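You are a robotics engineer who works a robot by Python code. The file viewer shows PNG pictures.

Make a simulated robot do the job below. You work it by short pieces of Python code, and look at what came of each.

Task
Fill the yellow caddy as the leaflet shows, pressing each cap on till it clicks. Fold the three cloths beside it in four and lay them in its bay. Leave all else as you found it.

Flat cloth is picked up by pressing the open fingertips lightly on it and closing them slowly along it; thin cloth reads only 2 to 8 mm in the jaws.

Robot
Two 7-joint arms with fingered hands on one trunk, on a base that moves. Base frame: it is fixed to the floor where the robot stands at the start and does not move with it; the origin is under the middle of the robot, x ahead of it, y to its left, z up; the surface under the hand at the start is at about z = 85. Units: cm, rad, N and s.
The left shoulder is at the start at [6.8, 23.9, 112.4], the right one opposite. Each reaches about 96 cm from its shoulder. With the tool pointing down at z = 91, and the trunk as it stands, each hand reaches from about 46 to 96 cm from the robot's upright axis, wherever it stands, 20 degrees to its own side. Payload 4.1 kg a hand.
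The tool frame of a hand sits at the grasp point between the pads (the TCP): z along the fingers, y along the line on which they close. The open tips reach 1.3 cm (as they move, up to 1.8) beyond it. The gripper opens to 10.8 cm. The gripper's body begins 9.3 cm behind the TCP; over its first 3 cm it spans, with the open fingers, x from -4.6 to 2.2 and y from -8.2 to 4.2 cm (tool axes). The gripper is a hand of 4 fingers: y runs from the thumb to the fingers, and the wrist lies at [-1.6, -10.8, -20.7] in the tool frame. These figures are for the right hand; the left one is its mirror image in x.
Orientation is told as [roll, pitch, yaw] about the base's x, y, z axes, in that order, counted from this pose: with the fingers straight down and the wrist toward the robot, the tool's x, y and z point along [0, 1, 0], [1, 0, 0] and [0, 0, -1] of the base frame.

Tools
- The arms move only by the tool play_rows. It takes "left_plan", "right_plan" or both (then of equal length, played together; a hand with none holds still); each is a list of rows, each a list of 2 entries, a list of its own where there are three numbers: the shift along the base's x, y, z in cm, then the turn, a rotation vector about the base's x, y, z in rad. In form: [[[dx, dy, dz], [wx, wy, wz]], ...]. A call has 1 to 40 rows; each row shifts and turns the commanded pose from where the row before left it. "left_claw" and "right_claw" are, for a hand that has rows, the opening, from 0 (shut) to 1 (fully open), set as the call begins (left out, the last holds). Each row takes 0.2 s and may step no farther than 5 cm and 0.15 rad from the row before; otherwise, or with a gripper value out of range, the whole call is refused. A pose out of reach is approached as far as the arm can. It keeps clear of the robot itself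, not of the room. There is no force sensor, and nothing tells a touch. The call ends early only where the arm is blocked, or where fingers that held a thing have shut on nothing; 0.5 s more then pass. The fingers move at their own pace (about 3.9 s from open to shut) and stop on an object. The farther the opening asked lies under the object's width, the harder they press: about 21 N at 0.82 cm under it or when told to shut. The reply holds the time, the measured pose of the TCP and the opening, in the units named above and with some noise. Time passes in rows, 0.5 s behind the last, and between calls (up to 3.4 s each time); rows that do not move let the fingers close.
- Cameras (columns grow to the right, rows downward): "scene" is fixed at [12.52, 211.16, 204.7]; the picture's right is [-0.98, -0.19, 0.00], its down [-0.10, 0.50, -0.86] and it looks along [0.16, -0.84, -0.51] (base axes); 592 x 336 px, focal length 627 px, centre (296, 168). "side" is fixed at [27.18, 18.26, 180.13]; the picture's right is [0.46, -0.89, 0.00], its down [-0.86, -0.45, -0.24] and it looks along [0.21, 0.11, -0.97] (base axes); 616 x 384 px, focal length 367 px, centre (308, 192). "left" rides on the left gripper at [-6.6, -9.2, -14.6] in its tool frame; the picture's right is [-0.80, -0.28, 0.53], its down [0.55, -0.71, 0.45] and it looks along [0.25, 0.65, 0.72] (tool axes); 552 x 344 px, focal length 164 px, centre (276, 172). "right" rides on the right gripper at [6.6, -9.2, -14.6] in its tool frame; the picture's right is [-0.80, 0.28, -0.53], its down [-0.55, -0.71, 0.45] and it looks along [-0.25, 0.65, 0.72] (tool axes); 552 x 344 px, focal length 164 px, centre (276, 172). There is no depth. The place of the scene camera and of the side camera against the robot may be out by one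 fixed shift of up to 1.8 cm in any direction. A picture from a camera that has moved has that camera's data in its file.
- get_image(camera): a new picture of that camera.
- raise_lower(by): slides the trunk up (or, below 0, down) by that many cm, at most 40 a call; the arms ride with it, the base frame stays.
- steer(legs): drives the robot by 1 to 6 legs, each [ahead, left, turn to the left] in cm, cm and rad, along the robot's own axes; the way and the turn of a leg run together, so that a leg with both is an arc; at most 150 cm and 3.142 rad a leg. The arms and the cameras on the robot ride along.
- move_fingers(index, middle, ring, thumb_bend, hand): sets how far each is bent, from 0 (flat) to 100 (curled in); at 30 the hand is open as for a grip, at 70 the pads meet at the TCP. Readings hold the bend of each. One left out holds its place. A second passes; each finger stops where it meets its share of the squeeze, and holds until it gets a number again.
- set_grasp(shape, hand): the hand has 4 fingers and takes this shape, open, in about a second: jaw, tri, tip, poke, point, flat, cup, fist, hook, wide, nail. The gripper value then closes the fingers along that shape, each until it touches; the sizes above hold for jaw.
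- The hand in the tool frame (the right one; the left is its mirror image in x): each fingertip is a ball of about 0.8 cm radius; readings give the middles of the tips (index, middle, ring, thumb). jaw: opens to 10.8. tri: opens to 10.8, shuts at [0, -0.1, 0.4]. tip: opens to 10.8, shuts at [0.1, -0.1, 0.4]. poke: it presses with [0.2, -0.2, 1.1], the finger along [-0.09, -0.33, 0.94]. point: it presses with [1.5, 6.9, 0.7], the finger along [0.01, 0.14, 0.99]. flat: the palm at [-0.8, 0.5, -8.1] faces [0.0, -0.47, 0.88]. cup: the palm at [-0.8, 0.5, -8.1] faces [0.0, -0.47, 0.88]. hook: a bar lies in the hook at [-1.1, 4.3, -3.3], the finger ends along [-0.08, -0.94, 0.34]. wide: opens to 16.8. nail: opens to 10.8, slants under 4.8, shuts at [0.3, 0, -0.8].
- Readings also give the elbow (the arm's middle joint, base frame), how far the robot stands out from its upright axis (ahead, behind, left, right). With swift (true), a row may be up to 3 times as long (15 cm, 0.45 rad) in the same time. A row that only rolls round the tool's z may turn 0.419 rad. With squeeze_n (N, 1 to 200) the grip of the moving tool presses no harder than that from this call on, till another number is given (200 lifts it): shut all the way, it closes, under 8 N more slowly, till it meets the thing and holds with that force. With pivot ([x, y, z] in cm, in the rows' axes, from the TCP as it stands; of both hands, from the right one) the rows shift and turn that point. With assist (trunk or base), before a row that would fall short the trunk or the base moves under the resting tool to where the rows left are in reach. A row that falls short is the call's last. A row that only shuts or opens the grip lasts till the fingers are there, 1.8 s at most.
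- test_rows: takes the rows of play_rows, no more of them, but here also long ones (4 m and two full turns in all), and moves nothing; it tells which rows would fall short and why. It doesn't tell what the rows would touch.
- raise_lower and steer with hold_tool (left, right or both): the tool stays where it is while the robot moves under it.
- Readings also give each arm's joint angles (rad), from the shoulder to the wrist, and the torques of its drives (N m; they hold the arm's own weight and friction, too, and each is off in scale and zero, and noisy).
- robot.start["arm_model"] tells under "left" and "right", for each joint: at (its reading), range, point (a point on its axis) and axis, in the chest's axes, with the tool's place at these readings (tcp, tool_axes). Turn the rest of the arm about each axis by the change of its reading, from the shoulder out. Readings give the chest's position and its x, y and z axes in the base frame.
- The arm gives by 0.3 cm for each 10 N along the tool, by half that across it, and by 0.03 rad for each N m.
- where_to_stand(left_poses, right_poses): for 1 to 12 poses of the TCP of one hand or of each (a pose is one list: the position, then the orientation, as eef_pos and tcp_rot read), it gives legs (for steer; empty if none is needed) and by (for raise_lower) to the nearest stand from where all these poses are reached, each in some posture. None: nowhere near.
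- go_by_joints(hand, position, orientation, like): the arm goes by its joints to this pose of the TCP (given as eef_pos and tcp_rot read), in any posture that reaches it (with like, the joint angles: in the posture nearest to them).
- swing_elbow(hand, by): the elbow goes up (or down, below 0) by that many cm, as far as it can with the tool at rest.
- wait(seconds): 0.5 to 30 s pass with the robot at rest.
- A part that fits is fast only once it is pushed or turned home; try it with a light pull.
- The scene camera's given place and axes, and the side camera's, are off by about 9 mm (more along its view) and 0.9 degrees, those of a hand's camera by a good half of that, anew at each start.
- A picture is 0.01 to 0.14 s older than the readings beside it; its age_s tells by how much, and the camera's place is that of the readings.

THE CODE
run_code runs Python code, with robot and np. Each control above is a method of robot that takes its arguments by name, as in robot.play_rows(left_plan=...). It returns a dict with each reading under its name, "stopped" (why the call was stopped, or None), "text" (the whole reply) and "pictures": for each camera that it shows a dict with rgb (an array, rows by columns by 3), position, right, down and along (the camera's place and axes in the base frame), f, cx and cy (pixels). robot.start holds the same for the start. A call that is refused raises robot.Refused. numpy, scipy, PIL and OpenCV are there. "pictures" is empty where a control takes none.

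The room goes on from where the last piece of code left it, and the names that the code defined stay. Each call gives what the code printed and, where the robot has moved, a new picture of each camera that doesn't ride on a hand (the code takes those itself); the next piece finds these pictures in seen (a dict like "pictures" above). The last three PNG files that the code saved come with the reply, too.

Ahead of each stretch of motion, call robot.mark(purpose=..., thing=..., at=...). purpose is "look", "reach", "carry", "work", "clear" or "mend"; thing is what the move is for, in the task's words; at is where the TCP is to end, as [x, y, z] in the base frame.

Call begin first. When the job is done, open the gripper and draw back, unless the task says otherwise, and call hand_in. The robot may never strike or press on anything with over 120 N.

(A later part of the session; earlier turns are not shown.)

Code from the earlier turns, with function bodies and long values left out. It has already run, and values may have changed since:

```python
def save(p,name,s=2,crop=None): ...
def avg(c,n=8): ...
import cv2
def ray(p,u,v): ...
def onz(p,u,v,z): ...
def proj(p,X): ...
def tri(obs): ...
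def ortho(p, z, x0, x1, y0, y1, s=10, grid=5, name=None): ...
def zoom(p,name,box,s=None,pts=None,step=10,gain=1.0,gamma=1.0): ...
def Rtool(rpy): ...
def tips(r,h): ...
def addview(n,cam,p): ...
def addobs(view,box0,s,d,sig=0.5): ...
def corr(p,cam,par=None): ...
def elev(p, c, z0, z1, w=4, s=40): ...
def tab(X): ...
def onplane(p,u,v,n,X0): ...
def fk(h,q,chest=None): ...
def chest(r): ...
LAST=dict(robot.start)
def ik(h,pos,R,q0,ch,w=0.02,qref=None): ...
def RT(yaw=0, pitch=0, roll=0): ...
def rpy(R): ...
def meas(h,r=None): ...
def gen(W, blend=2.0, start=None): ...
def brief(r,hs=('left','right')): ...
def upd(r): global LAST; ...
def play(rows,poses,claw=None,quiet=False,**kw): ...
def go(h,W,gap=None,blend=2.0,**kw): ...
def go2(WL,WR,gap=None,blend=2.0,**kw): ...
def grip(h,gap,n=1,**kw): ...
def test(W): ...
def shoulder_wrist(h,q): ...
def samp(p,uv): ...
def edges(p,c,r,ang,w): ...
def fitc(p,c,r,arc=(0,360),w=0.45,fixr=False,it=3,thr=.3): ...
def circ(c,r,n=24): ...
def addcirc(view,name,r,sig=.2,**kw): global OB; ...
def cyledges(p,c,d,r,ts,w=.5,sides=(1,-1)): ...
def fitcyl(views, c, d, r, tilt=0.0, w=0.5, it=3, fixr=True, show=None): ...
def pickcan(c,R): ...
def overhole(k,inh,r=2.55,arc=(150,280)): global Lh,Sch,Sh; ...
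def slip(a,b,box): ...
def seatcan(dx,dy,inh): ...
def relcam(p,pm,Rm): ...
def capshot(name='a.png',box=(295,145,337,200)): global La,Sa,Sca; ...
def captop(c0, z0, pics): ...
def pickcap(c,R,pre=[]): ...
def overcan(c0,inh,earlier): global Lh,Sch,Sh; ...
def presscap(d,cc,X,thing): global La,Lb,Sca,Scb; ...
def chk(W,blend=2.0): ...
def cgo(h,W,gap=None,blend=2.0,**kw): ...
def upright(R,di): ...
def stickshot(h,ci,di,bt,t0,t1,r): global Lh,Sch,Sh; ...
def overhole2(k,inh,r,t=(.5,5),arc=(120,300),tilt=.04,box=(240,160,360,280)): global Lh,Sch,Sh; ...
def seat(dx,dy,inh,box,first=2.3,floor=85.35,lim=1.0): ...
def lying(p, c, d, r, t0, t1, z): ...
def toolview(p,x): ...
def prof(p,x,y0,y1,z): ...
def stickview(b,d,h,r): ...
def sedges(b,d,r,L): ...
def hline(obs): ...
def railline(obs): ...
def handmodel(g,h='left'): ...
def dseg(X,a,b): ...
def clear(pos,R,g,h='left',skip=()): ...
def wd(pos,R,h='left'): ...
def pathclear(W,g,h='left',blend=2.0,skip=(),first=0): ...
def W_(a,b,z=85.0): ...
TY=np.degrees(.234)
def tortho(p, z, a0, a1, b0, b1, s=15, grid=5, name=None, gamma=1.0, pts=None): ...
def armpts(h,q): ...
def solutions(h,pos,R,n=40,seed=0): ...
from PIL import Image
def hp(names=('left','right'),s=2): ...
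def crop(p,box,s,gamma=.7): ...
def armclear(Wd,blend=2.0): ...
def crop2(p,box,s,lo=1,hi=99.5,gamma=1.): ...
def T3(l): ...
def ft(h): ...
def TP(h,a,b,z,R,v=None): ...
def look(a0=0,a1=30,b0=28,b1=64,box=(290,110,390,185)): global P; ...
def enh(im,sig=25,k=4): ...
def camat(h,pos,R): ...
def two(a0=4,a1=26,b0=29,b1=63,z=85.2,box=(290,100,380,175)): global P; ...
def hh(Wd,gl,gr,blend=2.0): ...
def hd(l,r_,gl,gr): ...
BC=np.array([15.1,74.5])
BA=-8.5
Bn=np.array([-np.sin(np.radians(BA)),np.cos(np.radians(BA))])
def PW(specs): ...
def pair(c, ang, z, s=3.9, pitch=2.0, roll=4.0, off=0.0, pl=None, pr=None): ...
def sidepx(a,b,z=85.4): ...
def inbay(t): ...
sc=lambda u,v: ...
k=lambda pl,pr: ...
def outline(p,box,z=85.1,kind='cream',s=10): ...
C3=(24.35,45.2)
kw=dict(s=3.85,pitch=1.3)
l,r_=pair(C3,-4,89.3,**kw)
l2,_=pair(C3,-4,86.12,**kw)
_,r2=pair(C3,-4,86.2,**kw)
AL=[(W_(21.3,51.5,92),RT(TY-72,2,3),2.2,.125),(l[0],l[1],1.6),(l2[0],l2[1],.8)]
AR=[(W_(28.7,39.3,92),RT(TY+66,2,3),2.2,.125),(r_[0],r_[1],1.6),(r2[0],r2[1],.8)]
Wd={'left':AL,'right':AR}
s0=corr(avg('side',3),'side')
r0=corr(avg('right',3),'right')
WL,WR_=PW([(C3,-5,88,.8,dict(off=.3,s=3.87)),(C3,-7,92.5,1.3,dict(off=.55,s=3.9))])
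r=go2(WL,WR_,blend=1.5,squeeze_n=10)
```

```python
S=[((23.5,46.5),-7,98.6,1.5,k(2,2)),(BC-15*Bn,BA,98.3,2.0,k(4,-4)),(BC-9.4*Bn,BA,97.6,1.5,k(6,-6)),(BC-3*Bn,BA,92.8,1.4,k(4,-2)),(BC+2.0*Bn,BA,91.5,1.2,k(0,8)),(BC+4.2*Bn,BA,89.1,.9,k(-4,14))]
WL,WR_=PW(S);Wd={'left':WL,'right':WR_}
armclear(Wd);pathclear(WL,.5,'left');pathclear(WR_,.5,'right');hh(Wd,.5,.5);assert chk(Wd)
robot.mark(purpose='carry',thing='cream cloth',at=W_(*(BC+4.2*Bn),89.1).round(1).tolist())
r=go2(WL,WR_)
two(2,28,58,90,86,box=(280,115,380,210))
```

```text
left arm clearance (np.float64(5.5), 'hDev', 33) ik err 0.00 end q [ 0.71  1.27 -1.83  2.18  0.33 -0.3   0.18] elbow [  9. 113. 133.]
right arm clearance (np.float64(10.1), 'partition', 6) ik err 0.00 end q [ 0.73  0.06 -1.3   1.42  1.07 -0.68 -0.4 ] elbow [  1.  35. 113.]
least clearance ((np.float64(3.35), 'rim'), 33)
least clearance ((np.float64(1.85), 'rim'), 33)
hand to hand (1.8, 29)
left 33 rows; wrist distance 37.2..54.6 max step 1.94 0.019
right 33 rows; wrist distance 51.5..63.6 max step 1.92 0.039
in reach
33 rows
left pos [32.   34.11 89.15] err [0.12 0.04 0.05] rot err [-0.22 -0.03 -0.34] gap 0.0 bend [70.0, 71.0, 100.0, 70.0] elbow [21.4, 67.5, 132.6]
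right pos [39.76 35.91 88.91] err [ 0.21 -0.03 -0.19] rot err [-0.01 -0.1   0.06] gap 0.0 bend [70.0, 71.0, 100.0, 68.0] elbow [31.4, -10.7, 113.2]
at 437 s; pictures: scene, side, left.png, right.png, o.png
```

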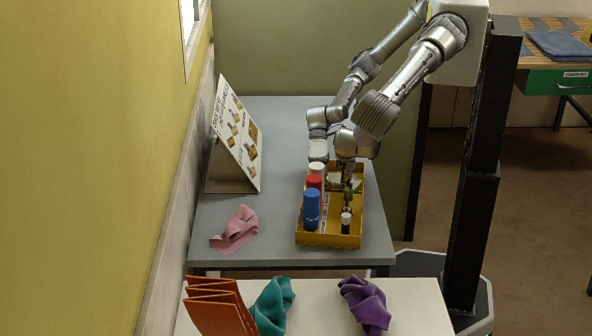

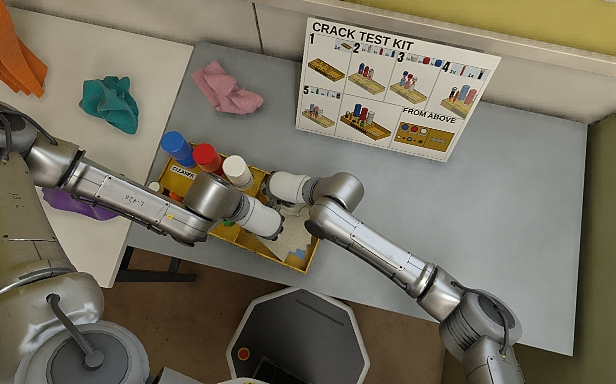

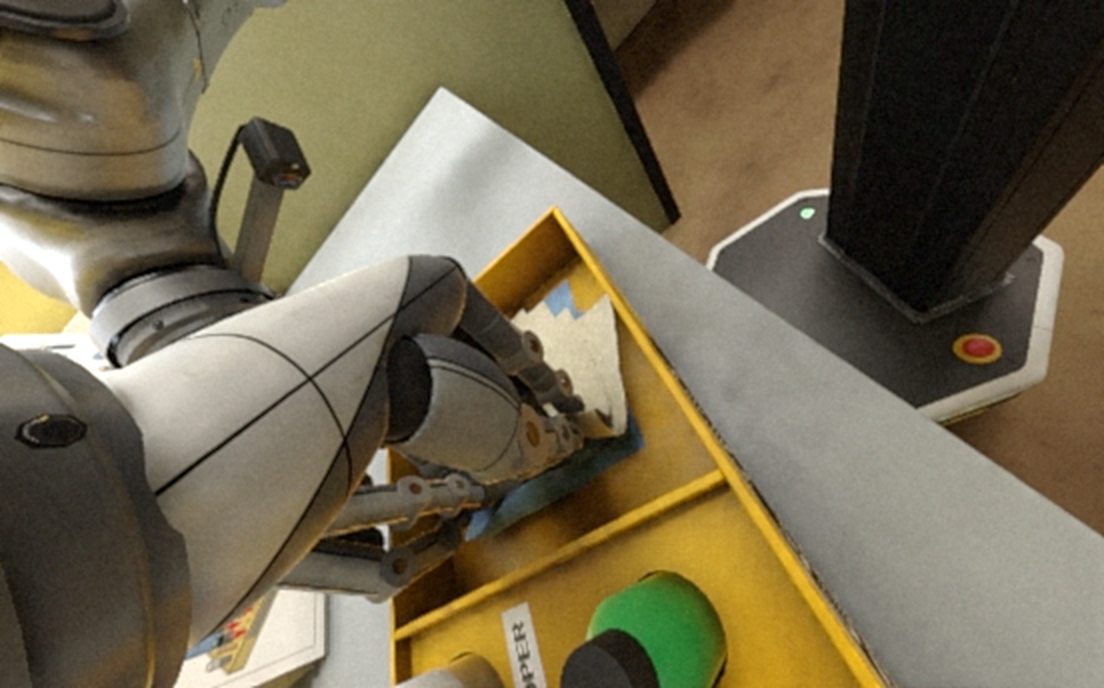

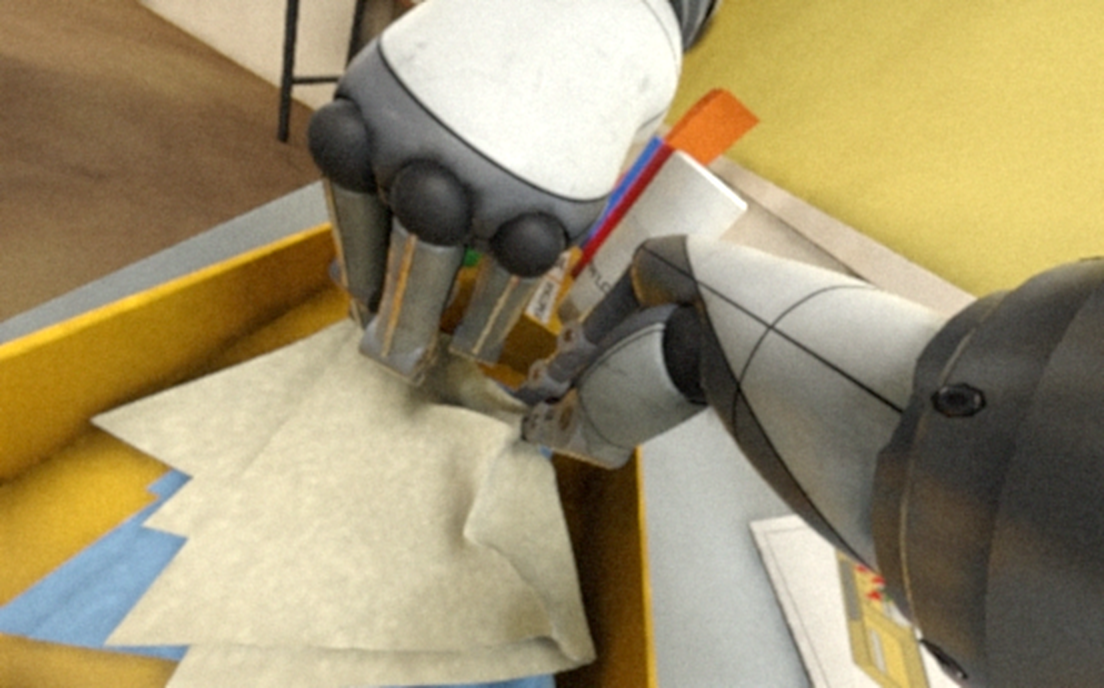

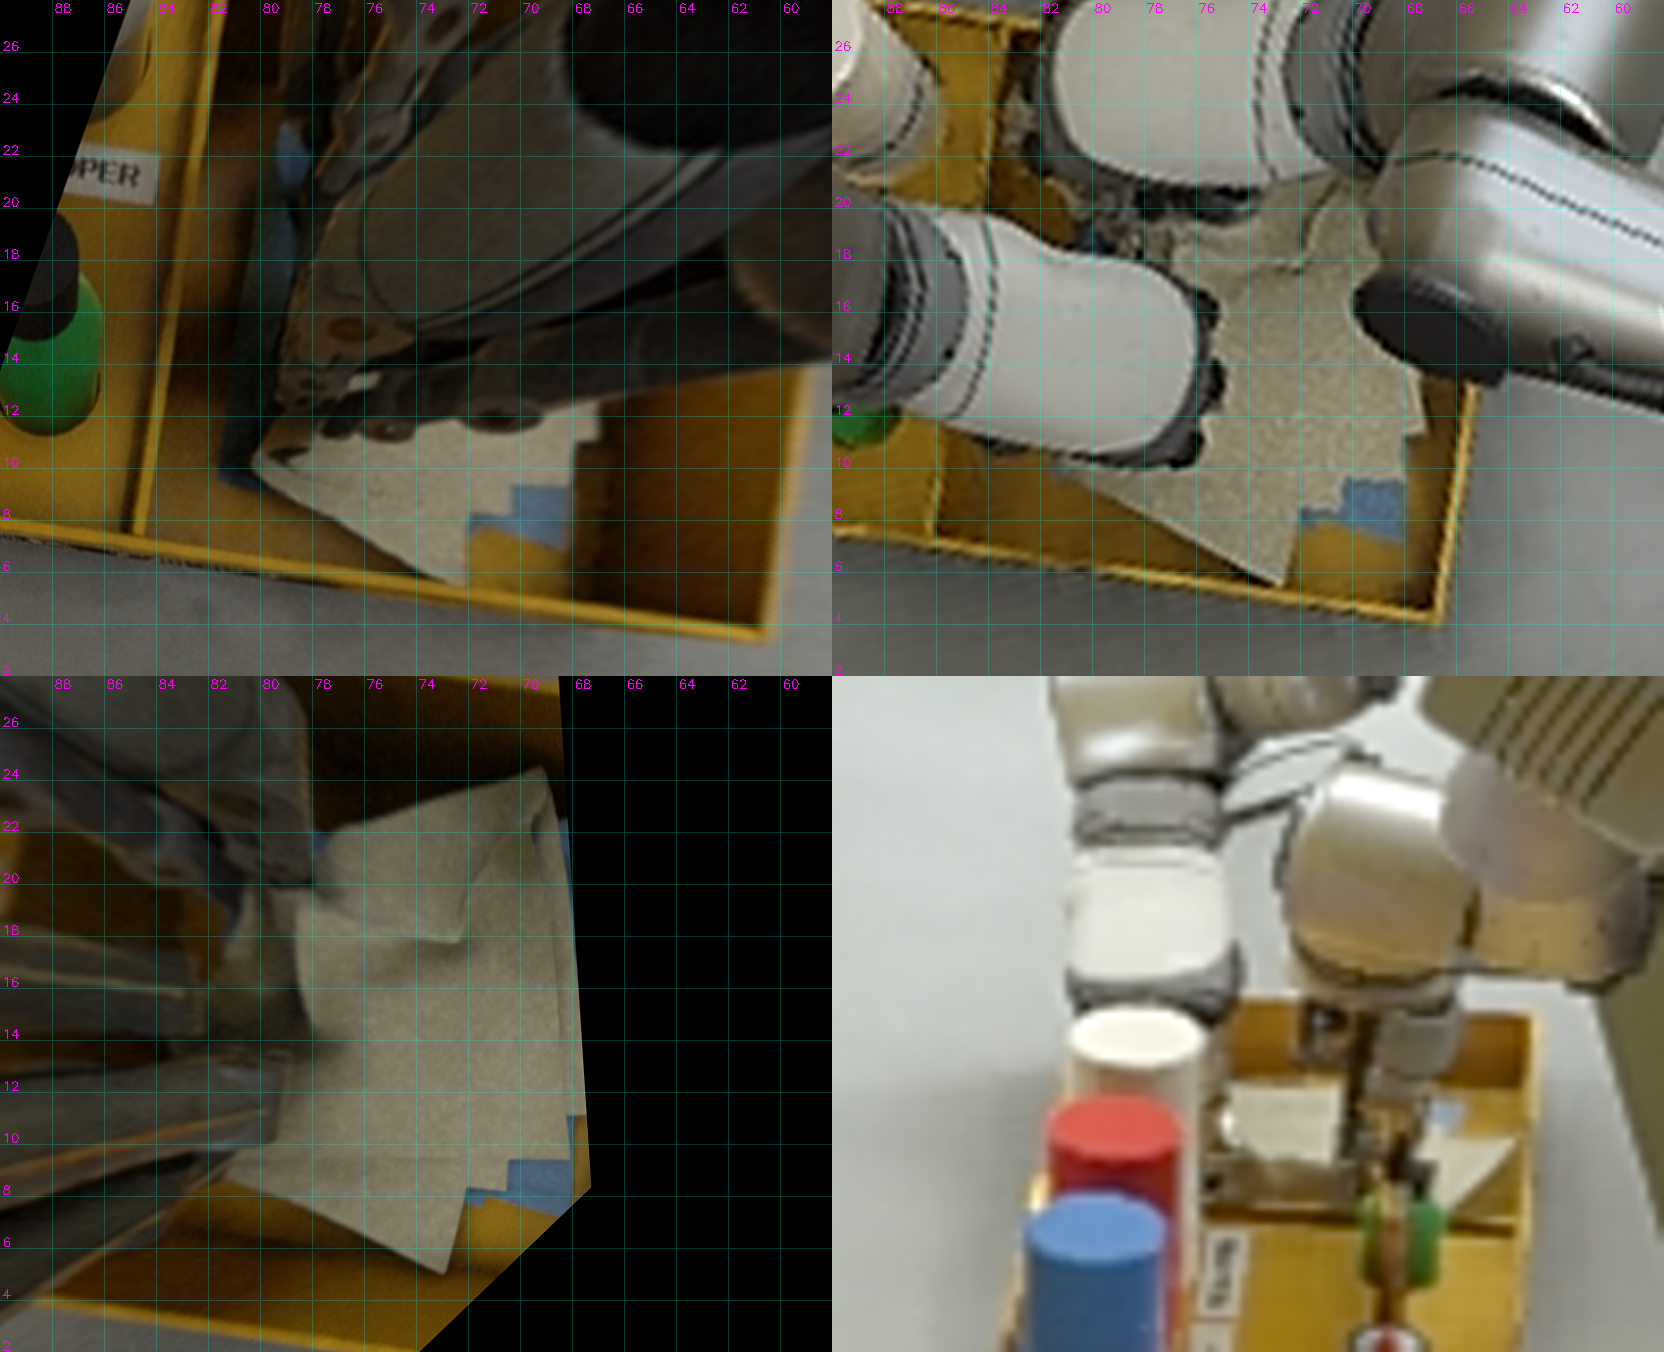

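```python
S=[(BC+2*Bn,BA,94,1.3,k(0,8)),(BC-2*Bn,BA,102.3,1.5,k(2,2)),(BC-16*Bn+[3,0],BA,102,2,k(2,2)),((21,50),BA,99.5,2,k(2,2))]
WL,WR_=PW(S);Wd={'left':WL,'right':WR_}
armclear(Wd);pathclear(WL,.5,'left');pathclear(WR_,.5,'right');assert chk(Wd)
robot.mark(purpose='mend',thing='cream cloth',at=W_(21,50,99.5).round(1).tolist())
r=go2(WL,WR_)
P={n:corr(avg(n,8),n) for n in('left','right','side','scene')}
a=crop2(P['left'],(205,165,385,300),6,2,97);b=crop2(P['right'],(130,150,310,300),6,2,97)
Image.fromarray(a).save('l.png');Image.fromarray(b).save('r.png')
Image.fromarray(np.hstack([crop2(P['side'],(345,175,435,255),9,2,97),crop2(P['scene'],(275,105,355,185),9,2,97)])).save('s.png')
```

```text
left arm clearance (np.float64(5.5), 'hDev', 0) ik err 0.00 end q [ 1.09  0.74 -1.68  2.1   0.64 -0.6   0.43] elbow [ 22.  94. 130.]
right arm clearance (np.float64(10.4), 'rimlevel', 0) ik err 0.00 end q [ 0.86  0.62 -1.08  1.79  1.43 -1.02 -0.53] elbow [  0.  16. 123.]
least clearance ((np.float64(3.35), 'rim'), 0)
least clearance ((np.float64(1.85), 'rim'), 0)
left 25 rows; wrist distance 34.1..46.7 max step 1.95 0.016
right 25 rows; wrist distance 51.9..63.5 max step 1.95 0.025
in reach
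25 rows
left pos [43.76  7.45 99.6 ] err [0.1  0.02 0.1 ] rot err [-0.13  0.09 -0.28] gap 0.0 bend [70.0, 71.0, 100.0, 70.0] elbow [38.4, 51.2, 130.7]
right pos [51.52  9.25 99.4 ] err [ 0.19 -0.04 -0.1 ] rot err [ 0.19 -0.2  -0.21] gap 0.0 bend [70.0, 71.0, 100.0, 68.0] elbow [35.4, -30.2, 122.9]
at 443 s; pictures: scene, side, l.png, r.png, s.png
```

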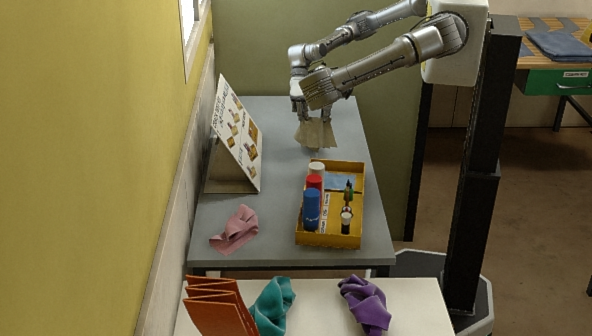

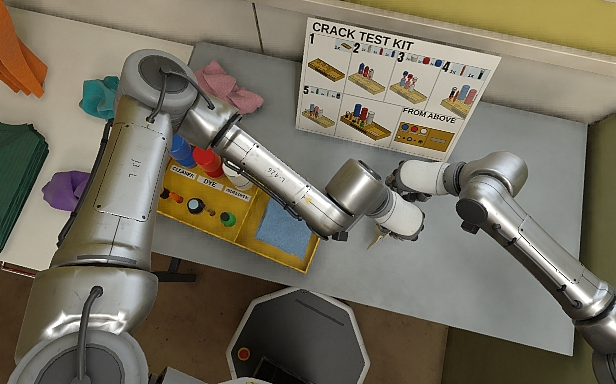

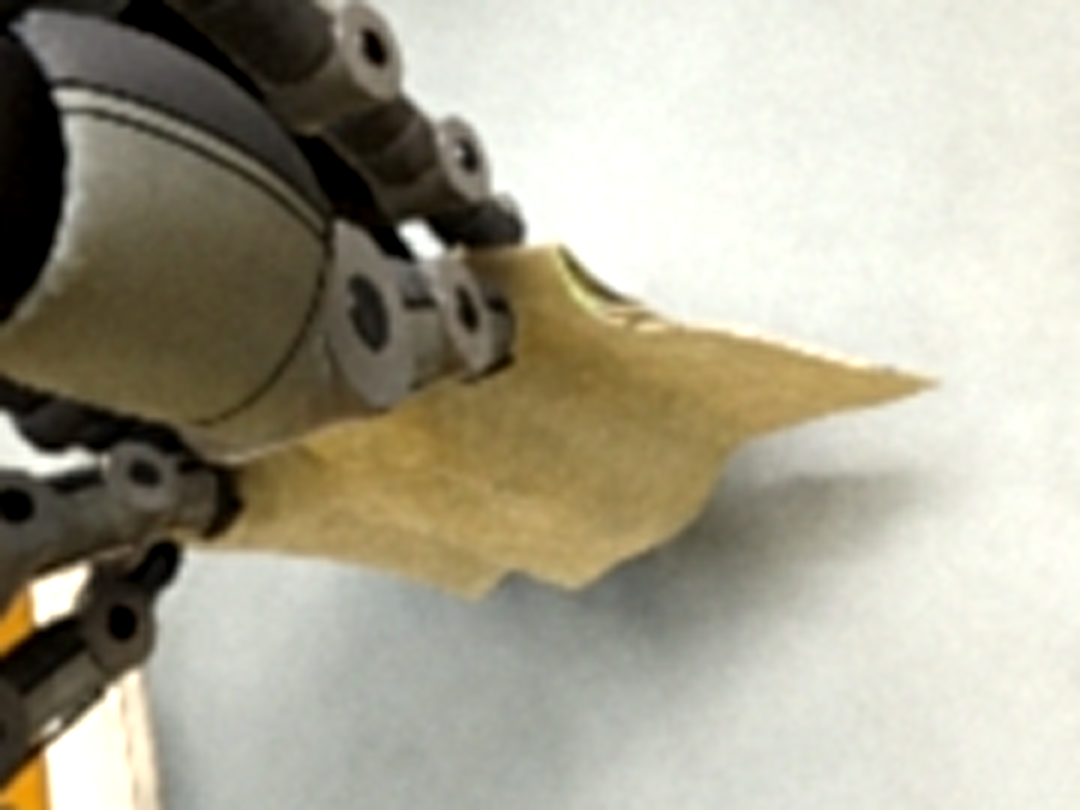

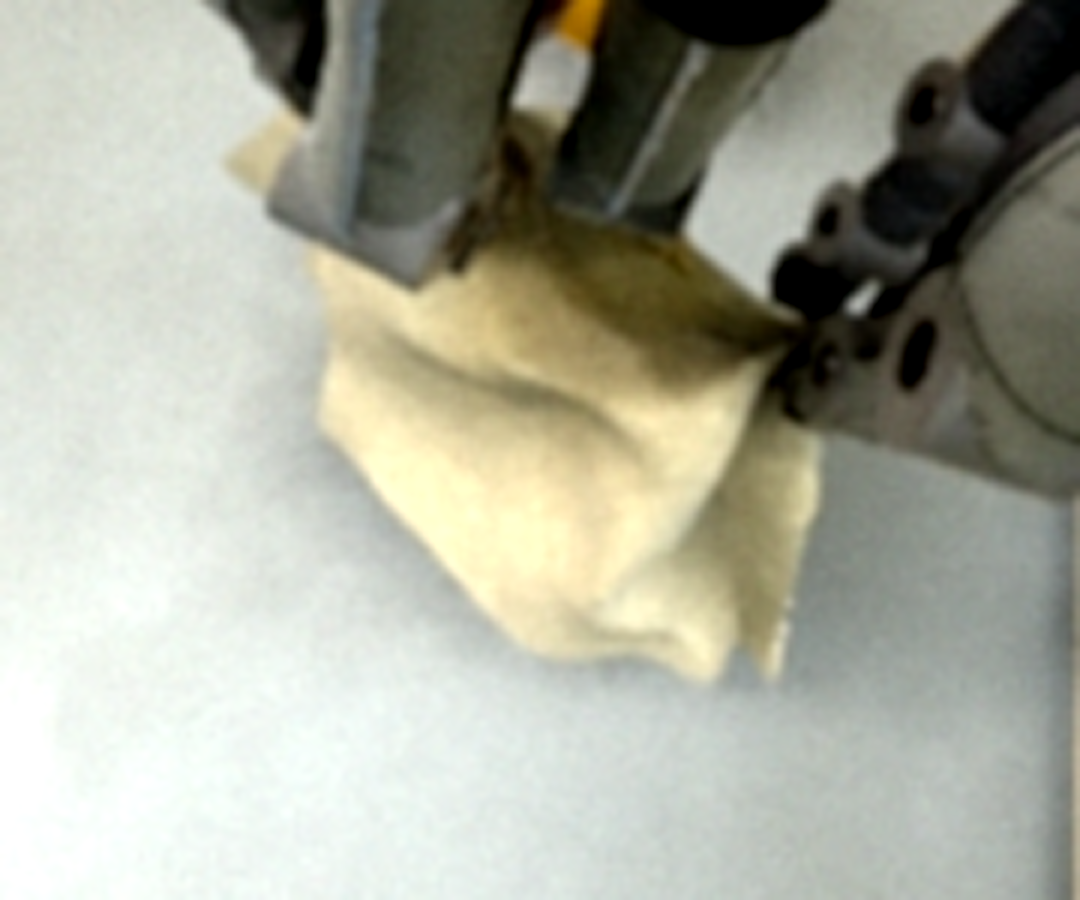

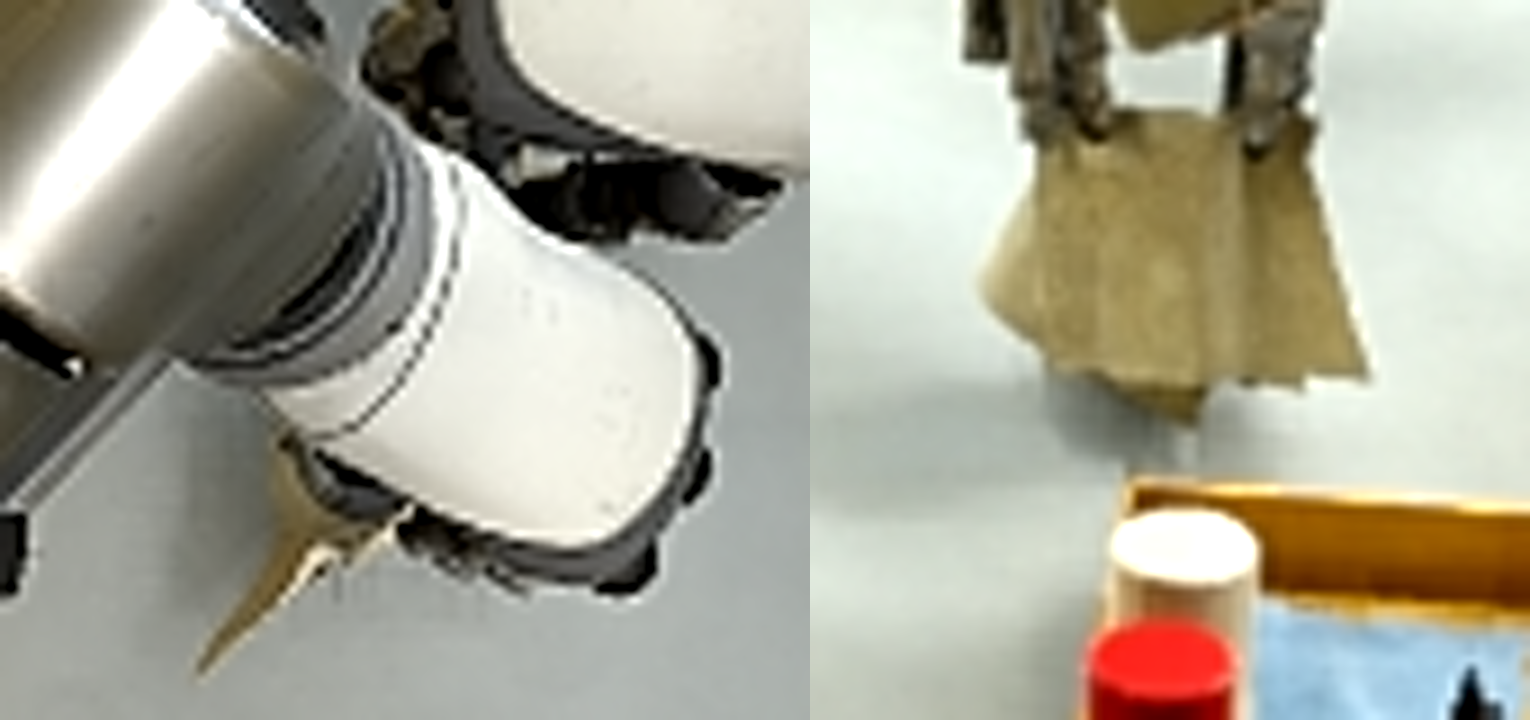

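```python
Lc=lambda u,v:(P['left'],205+u/6,165+v/6);Rc=lambda u,v:(P['right'],130+u/6,150+v/6);Sd=lambda u,v:(P['side'],345+u/9,175+v/9);Sc=lambda u,v:(P['scene'],275+(u-810)/9,105+v/9)
print('outer-left corner',T3([Lc(940,383),Rc(226,160),Sd(197,678),Sc(1372,380)]))
print('right half near corner',T3([Rc(320,425),Sc(1190,432)]))
print('right half far corner',T3([Rc(775,680),Sc(978,280)]))
print('left half far corner',T3([Lc(475,598),Sc(1048,372)]))
print('left half pleat end',T3([Lc(578,588),Sc(1105,378)]))
for h in('left','right'): print(tab(tips(LAST,h)).round(1)[[0,1,3]].tolist())
```

```text
outer-left corner (array([12.66, 53.43, 88.81]), array([[-0.5,  1.6],
       [-0.1,  1.3],
       [-0.6,  0.6],
       [ 0.2, -0.4]]))
right half near corner (array([18.49, 49.72, 84.09]), array([[ 9.3,  3.4],
       [ 3.9, -0.2]]))
right half far corner (array([28.96, 45.72, 89.3 ]), array([[-0., -0.],
       [-0., -0.]]))
left half far corner (array([26.07, 50.34, 87.33]), array([[-0.3,  0. ],
       [ 0.1,  0.1]]))
left half pleat end (array([23.42, 51.61, 87.51]), array([[-2.6,  0.3],
       [ 0.9,  0.6]]))
[[16.1, 49.8, 99.1], [18.2, 49.7, 99.1], [17.3, 51.1, 99.2]]
[[24.1, 50.1, 99.1], [26.1, 50.3, 98.9], [24.9, 48.6, 98.9]]
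at 443 s; pictures: none, as the robot has not moved
```

```python
S=[((21,43.5),BA,100.1,1.5,k(2,2)),((21,47),BA,98.0,.9,k(2,2)),((21,46.3),BA,97.3,.5,k(2,2)),((21,45),BA,95.2,.6,k(2,2))]
WL,WR_=PW(S);Wd={'left':WL,'right':WR_};assert chk(Wd,1.5)
robot.mark(purpose='mend',thing='cream cloth',at=W_(21,45.5,86.2).round(1).tolist())
r=go2(WL,WR_,blend=1.5)
def four():
    global P
    P={n:corr(avg(n,5),n) for n in('left','right','side','scene')}
    a=crop2(P['left'],(195,140,415,340),4,2,99);b=crop2(P['right'],(80,140,300,340),4,2,99)
    c=cv2.resize(tortho(P['side'],85.2,8,34,30,60,26,2),(880,800));d=cv2.resize(crop2(P['scene'],(275,110,345,175),10,2,99),(880,800))
    Image.fromarray(np.vstack([np.hstack([a,b]),np.hstack([c,d])])).save('o.png')
four()
```

```text
left 17 rows; wrist distance 46.5..51.2 max step 1.45 0.000
right 17 rows; wrist distance 56.7..58.8 max step 1.45 0.000
in reach
17 rows
left pos [44.88  2.58 95.23] err [0.06 0.02 0.03] rot err [-0.13  0.09 -0.22] gap 0.0 bend [70.0, 71.0, 100.0, 70.0] elbow [39.1, 46.3, 126.6]
right pos [52.67  4.37 95.08] err [ 0.18 -0.05 -0.12] rot err [ 0.19 -0.2  -0.21] gap 0.0 bend [70.0, 71.0, 100.0, 68.0] elbow [33.5, -32.0, 121.8]
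at 447 s; pictures: scene, side, o.png
```

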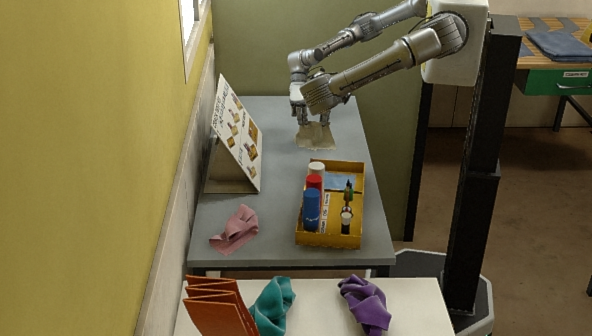

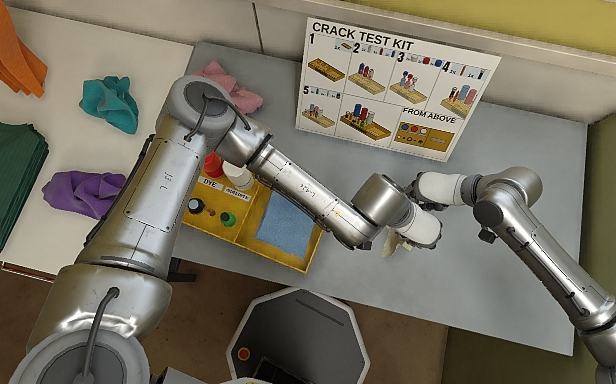

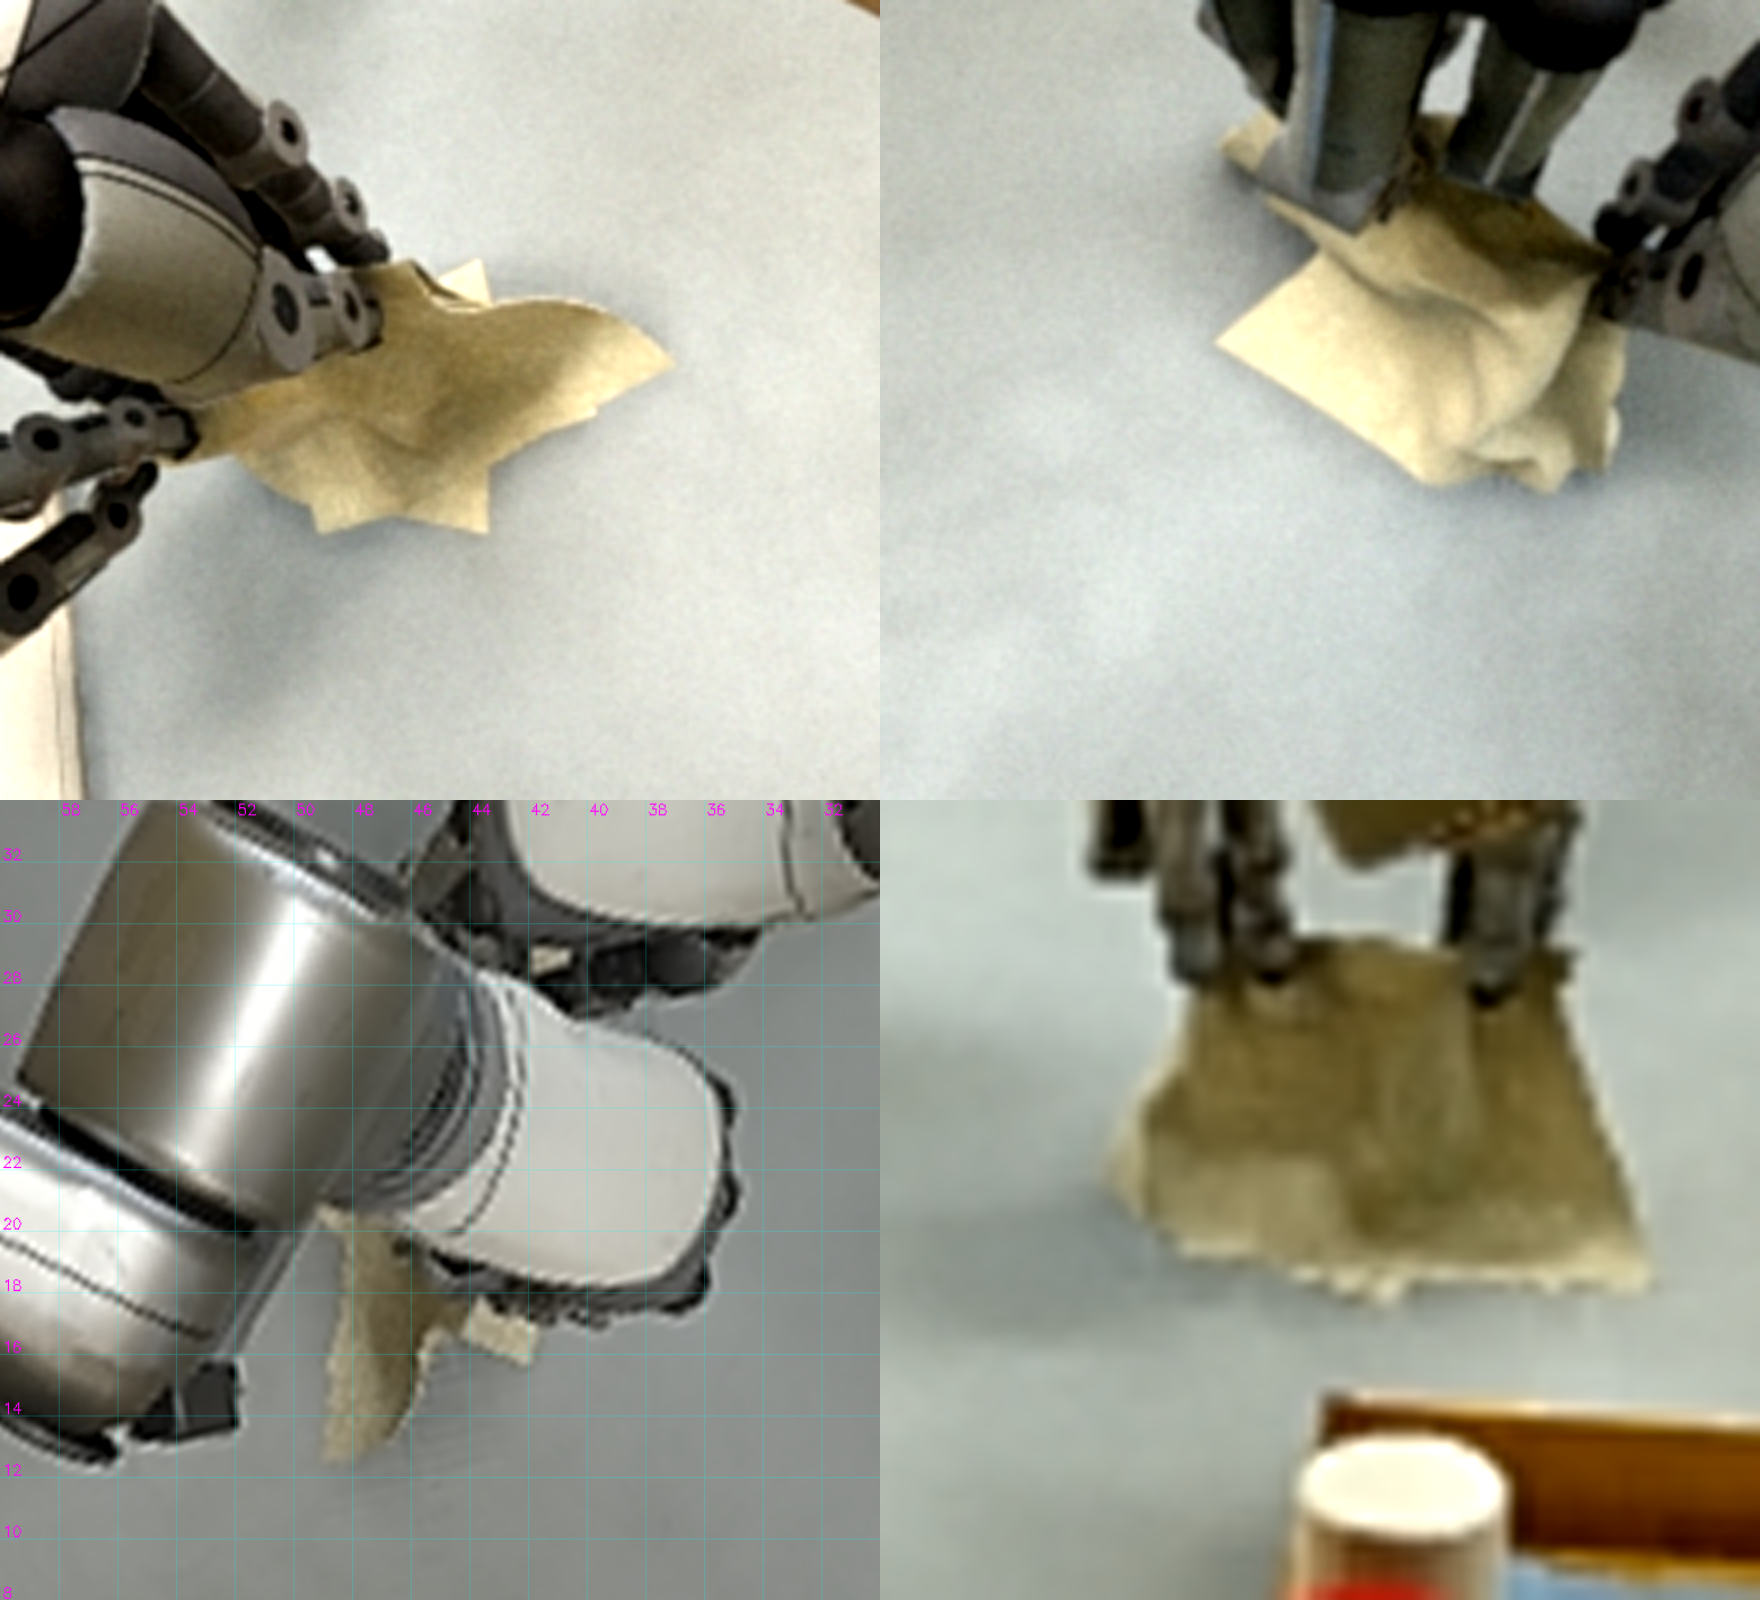

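```python
S=[((21,45),BA,91.5,.6,k(2,2)),((21,45.2),BA,88.2,.6,k(2,2))]
WL,WR_=PW(S);Wd={'left':WL,'right':WR_};assert chk(Wd,1.5)
r=go2(WL,WR_,blend=1.5)
four()
```

```text
left 14 rows; wrist distance 51.2..55.1 max step 0.56 0.000
right 14 rows; wrist distance 58.8..62.3 max step 0.56 0.000
in reach
14 rows
left pos [44.85  2.71 88.29] err [ 0.08 -0.05  0.09] rot err [-0.13  0.09 -0.22] gap 0.0 bend [70.0, 71.0, 100.0, 70.0] elbow [37.3, 44.9, 122.5]
right pos [52.59  4.55 88.09] err [ 0.15 -0.07 -0.11] rot err [ 0.19 -0.2  -0.21] gap 0.0 bend [70.0, 71.0, 100.0, 68.0] elbow [32.5, -29.6, 118.7]
at 450 s; pictures: scene, side, o.png
```

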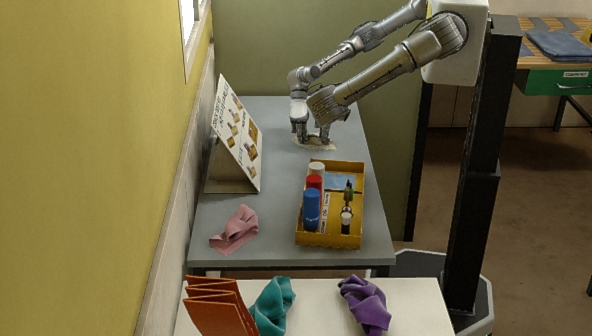

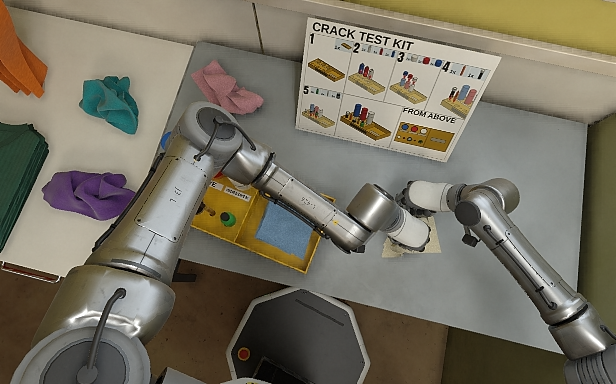

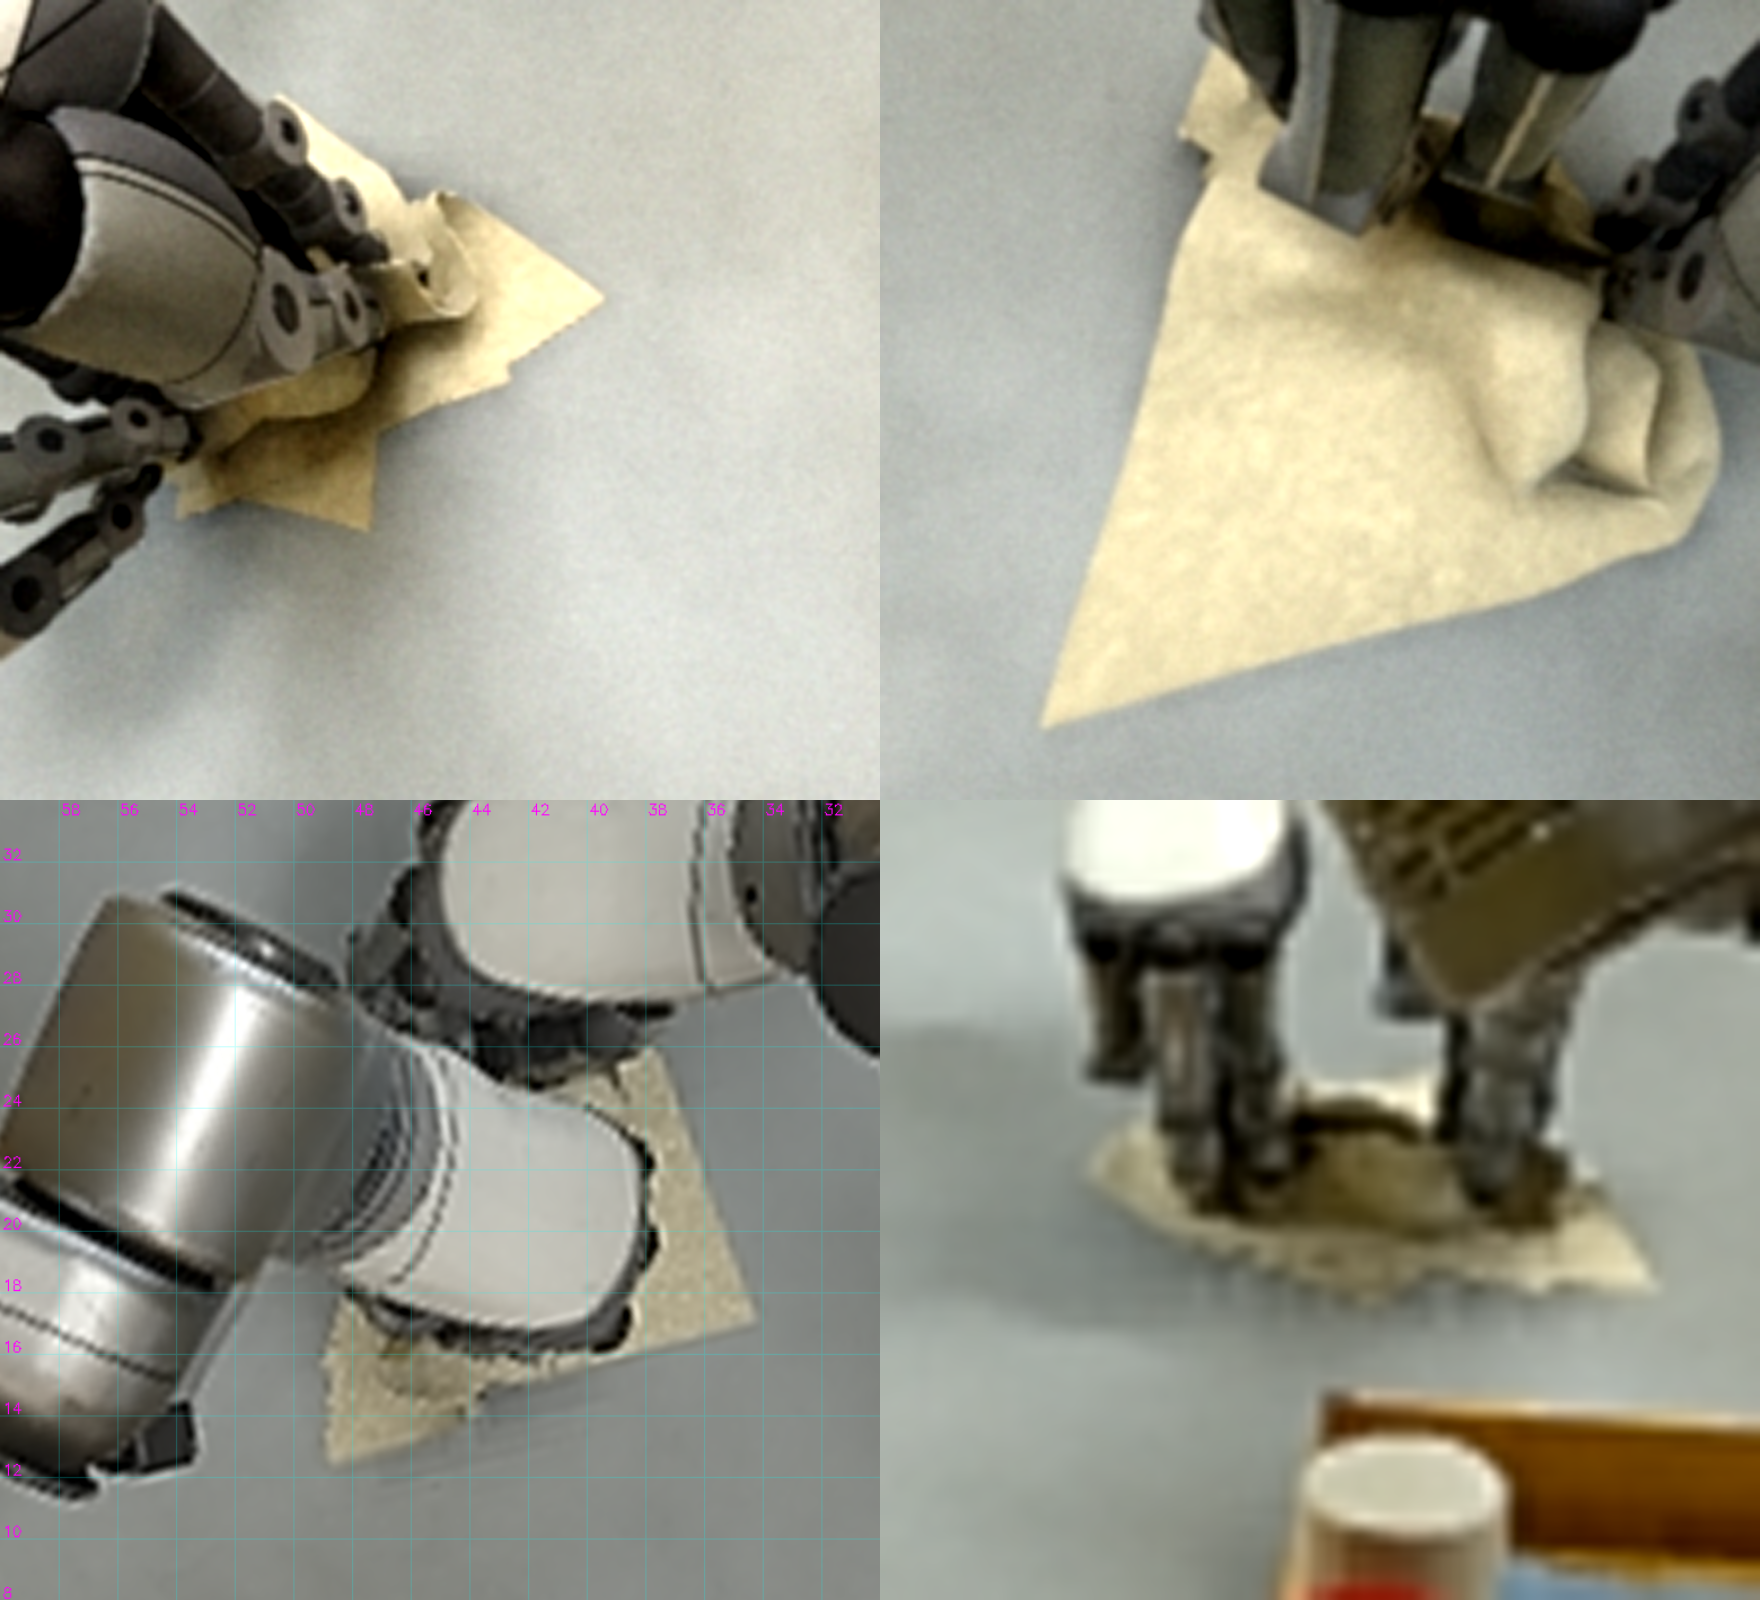

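```python
S=[((21.7,38.5),BA+4,88.0,.9,k(2,2))]
WL,WR_=PW(S);Wd={'left':WL,'right':WR_};armclear(Wd,1.5);assert chk(Wd,1.5)
r=go2(WL,WR_,blend=1.5)
two(6,34,22,56)
```

```text
left arm clearance (np.float64(12.4), 'rimlevel', 10) ik err 0.00 end q [ 0.97  0.35 -1.67  1.59  0.59 -0.53  0.42] elbow [ 19.  81. 121.]
right arm clearance (np.float64(9.8), 'partition', 10) ik err 0.00 end q [ 0.76  0.62 -1.05  1.42  1.62 -1.04 -1.08] elbow [ -2.  15. 120.]
left 10 rows; wrist distance 55.1..58.9 max step 0.83 0.008
right 10 rows; wrist distance 62.4..64.5 max step 0.76 0.008
in reach
10 rows
left pos [47.11 -3.92 88.11] err [ 0.03 -0.06  0.11] rot err [-0.   -0.01 -0.21] gap 0.0 bend [70.0, 71.0, 100.0, 70.0] elbow [37.9, 38.7, 120.8]
right pos [54.7  -1.59 87.87] err [ 0.1  -0.12 -0.13] rot err [-0.13  0.11 -0.13] gap 0.0 bend [70.0, 71.0, 100.0, 68.0] elbow [32.9, -31.2, 120.3]
at 452 s; pictures: scene, side, left.png, right.png, o.png
```

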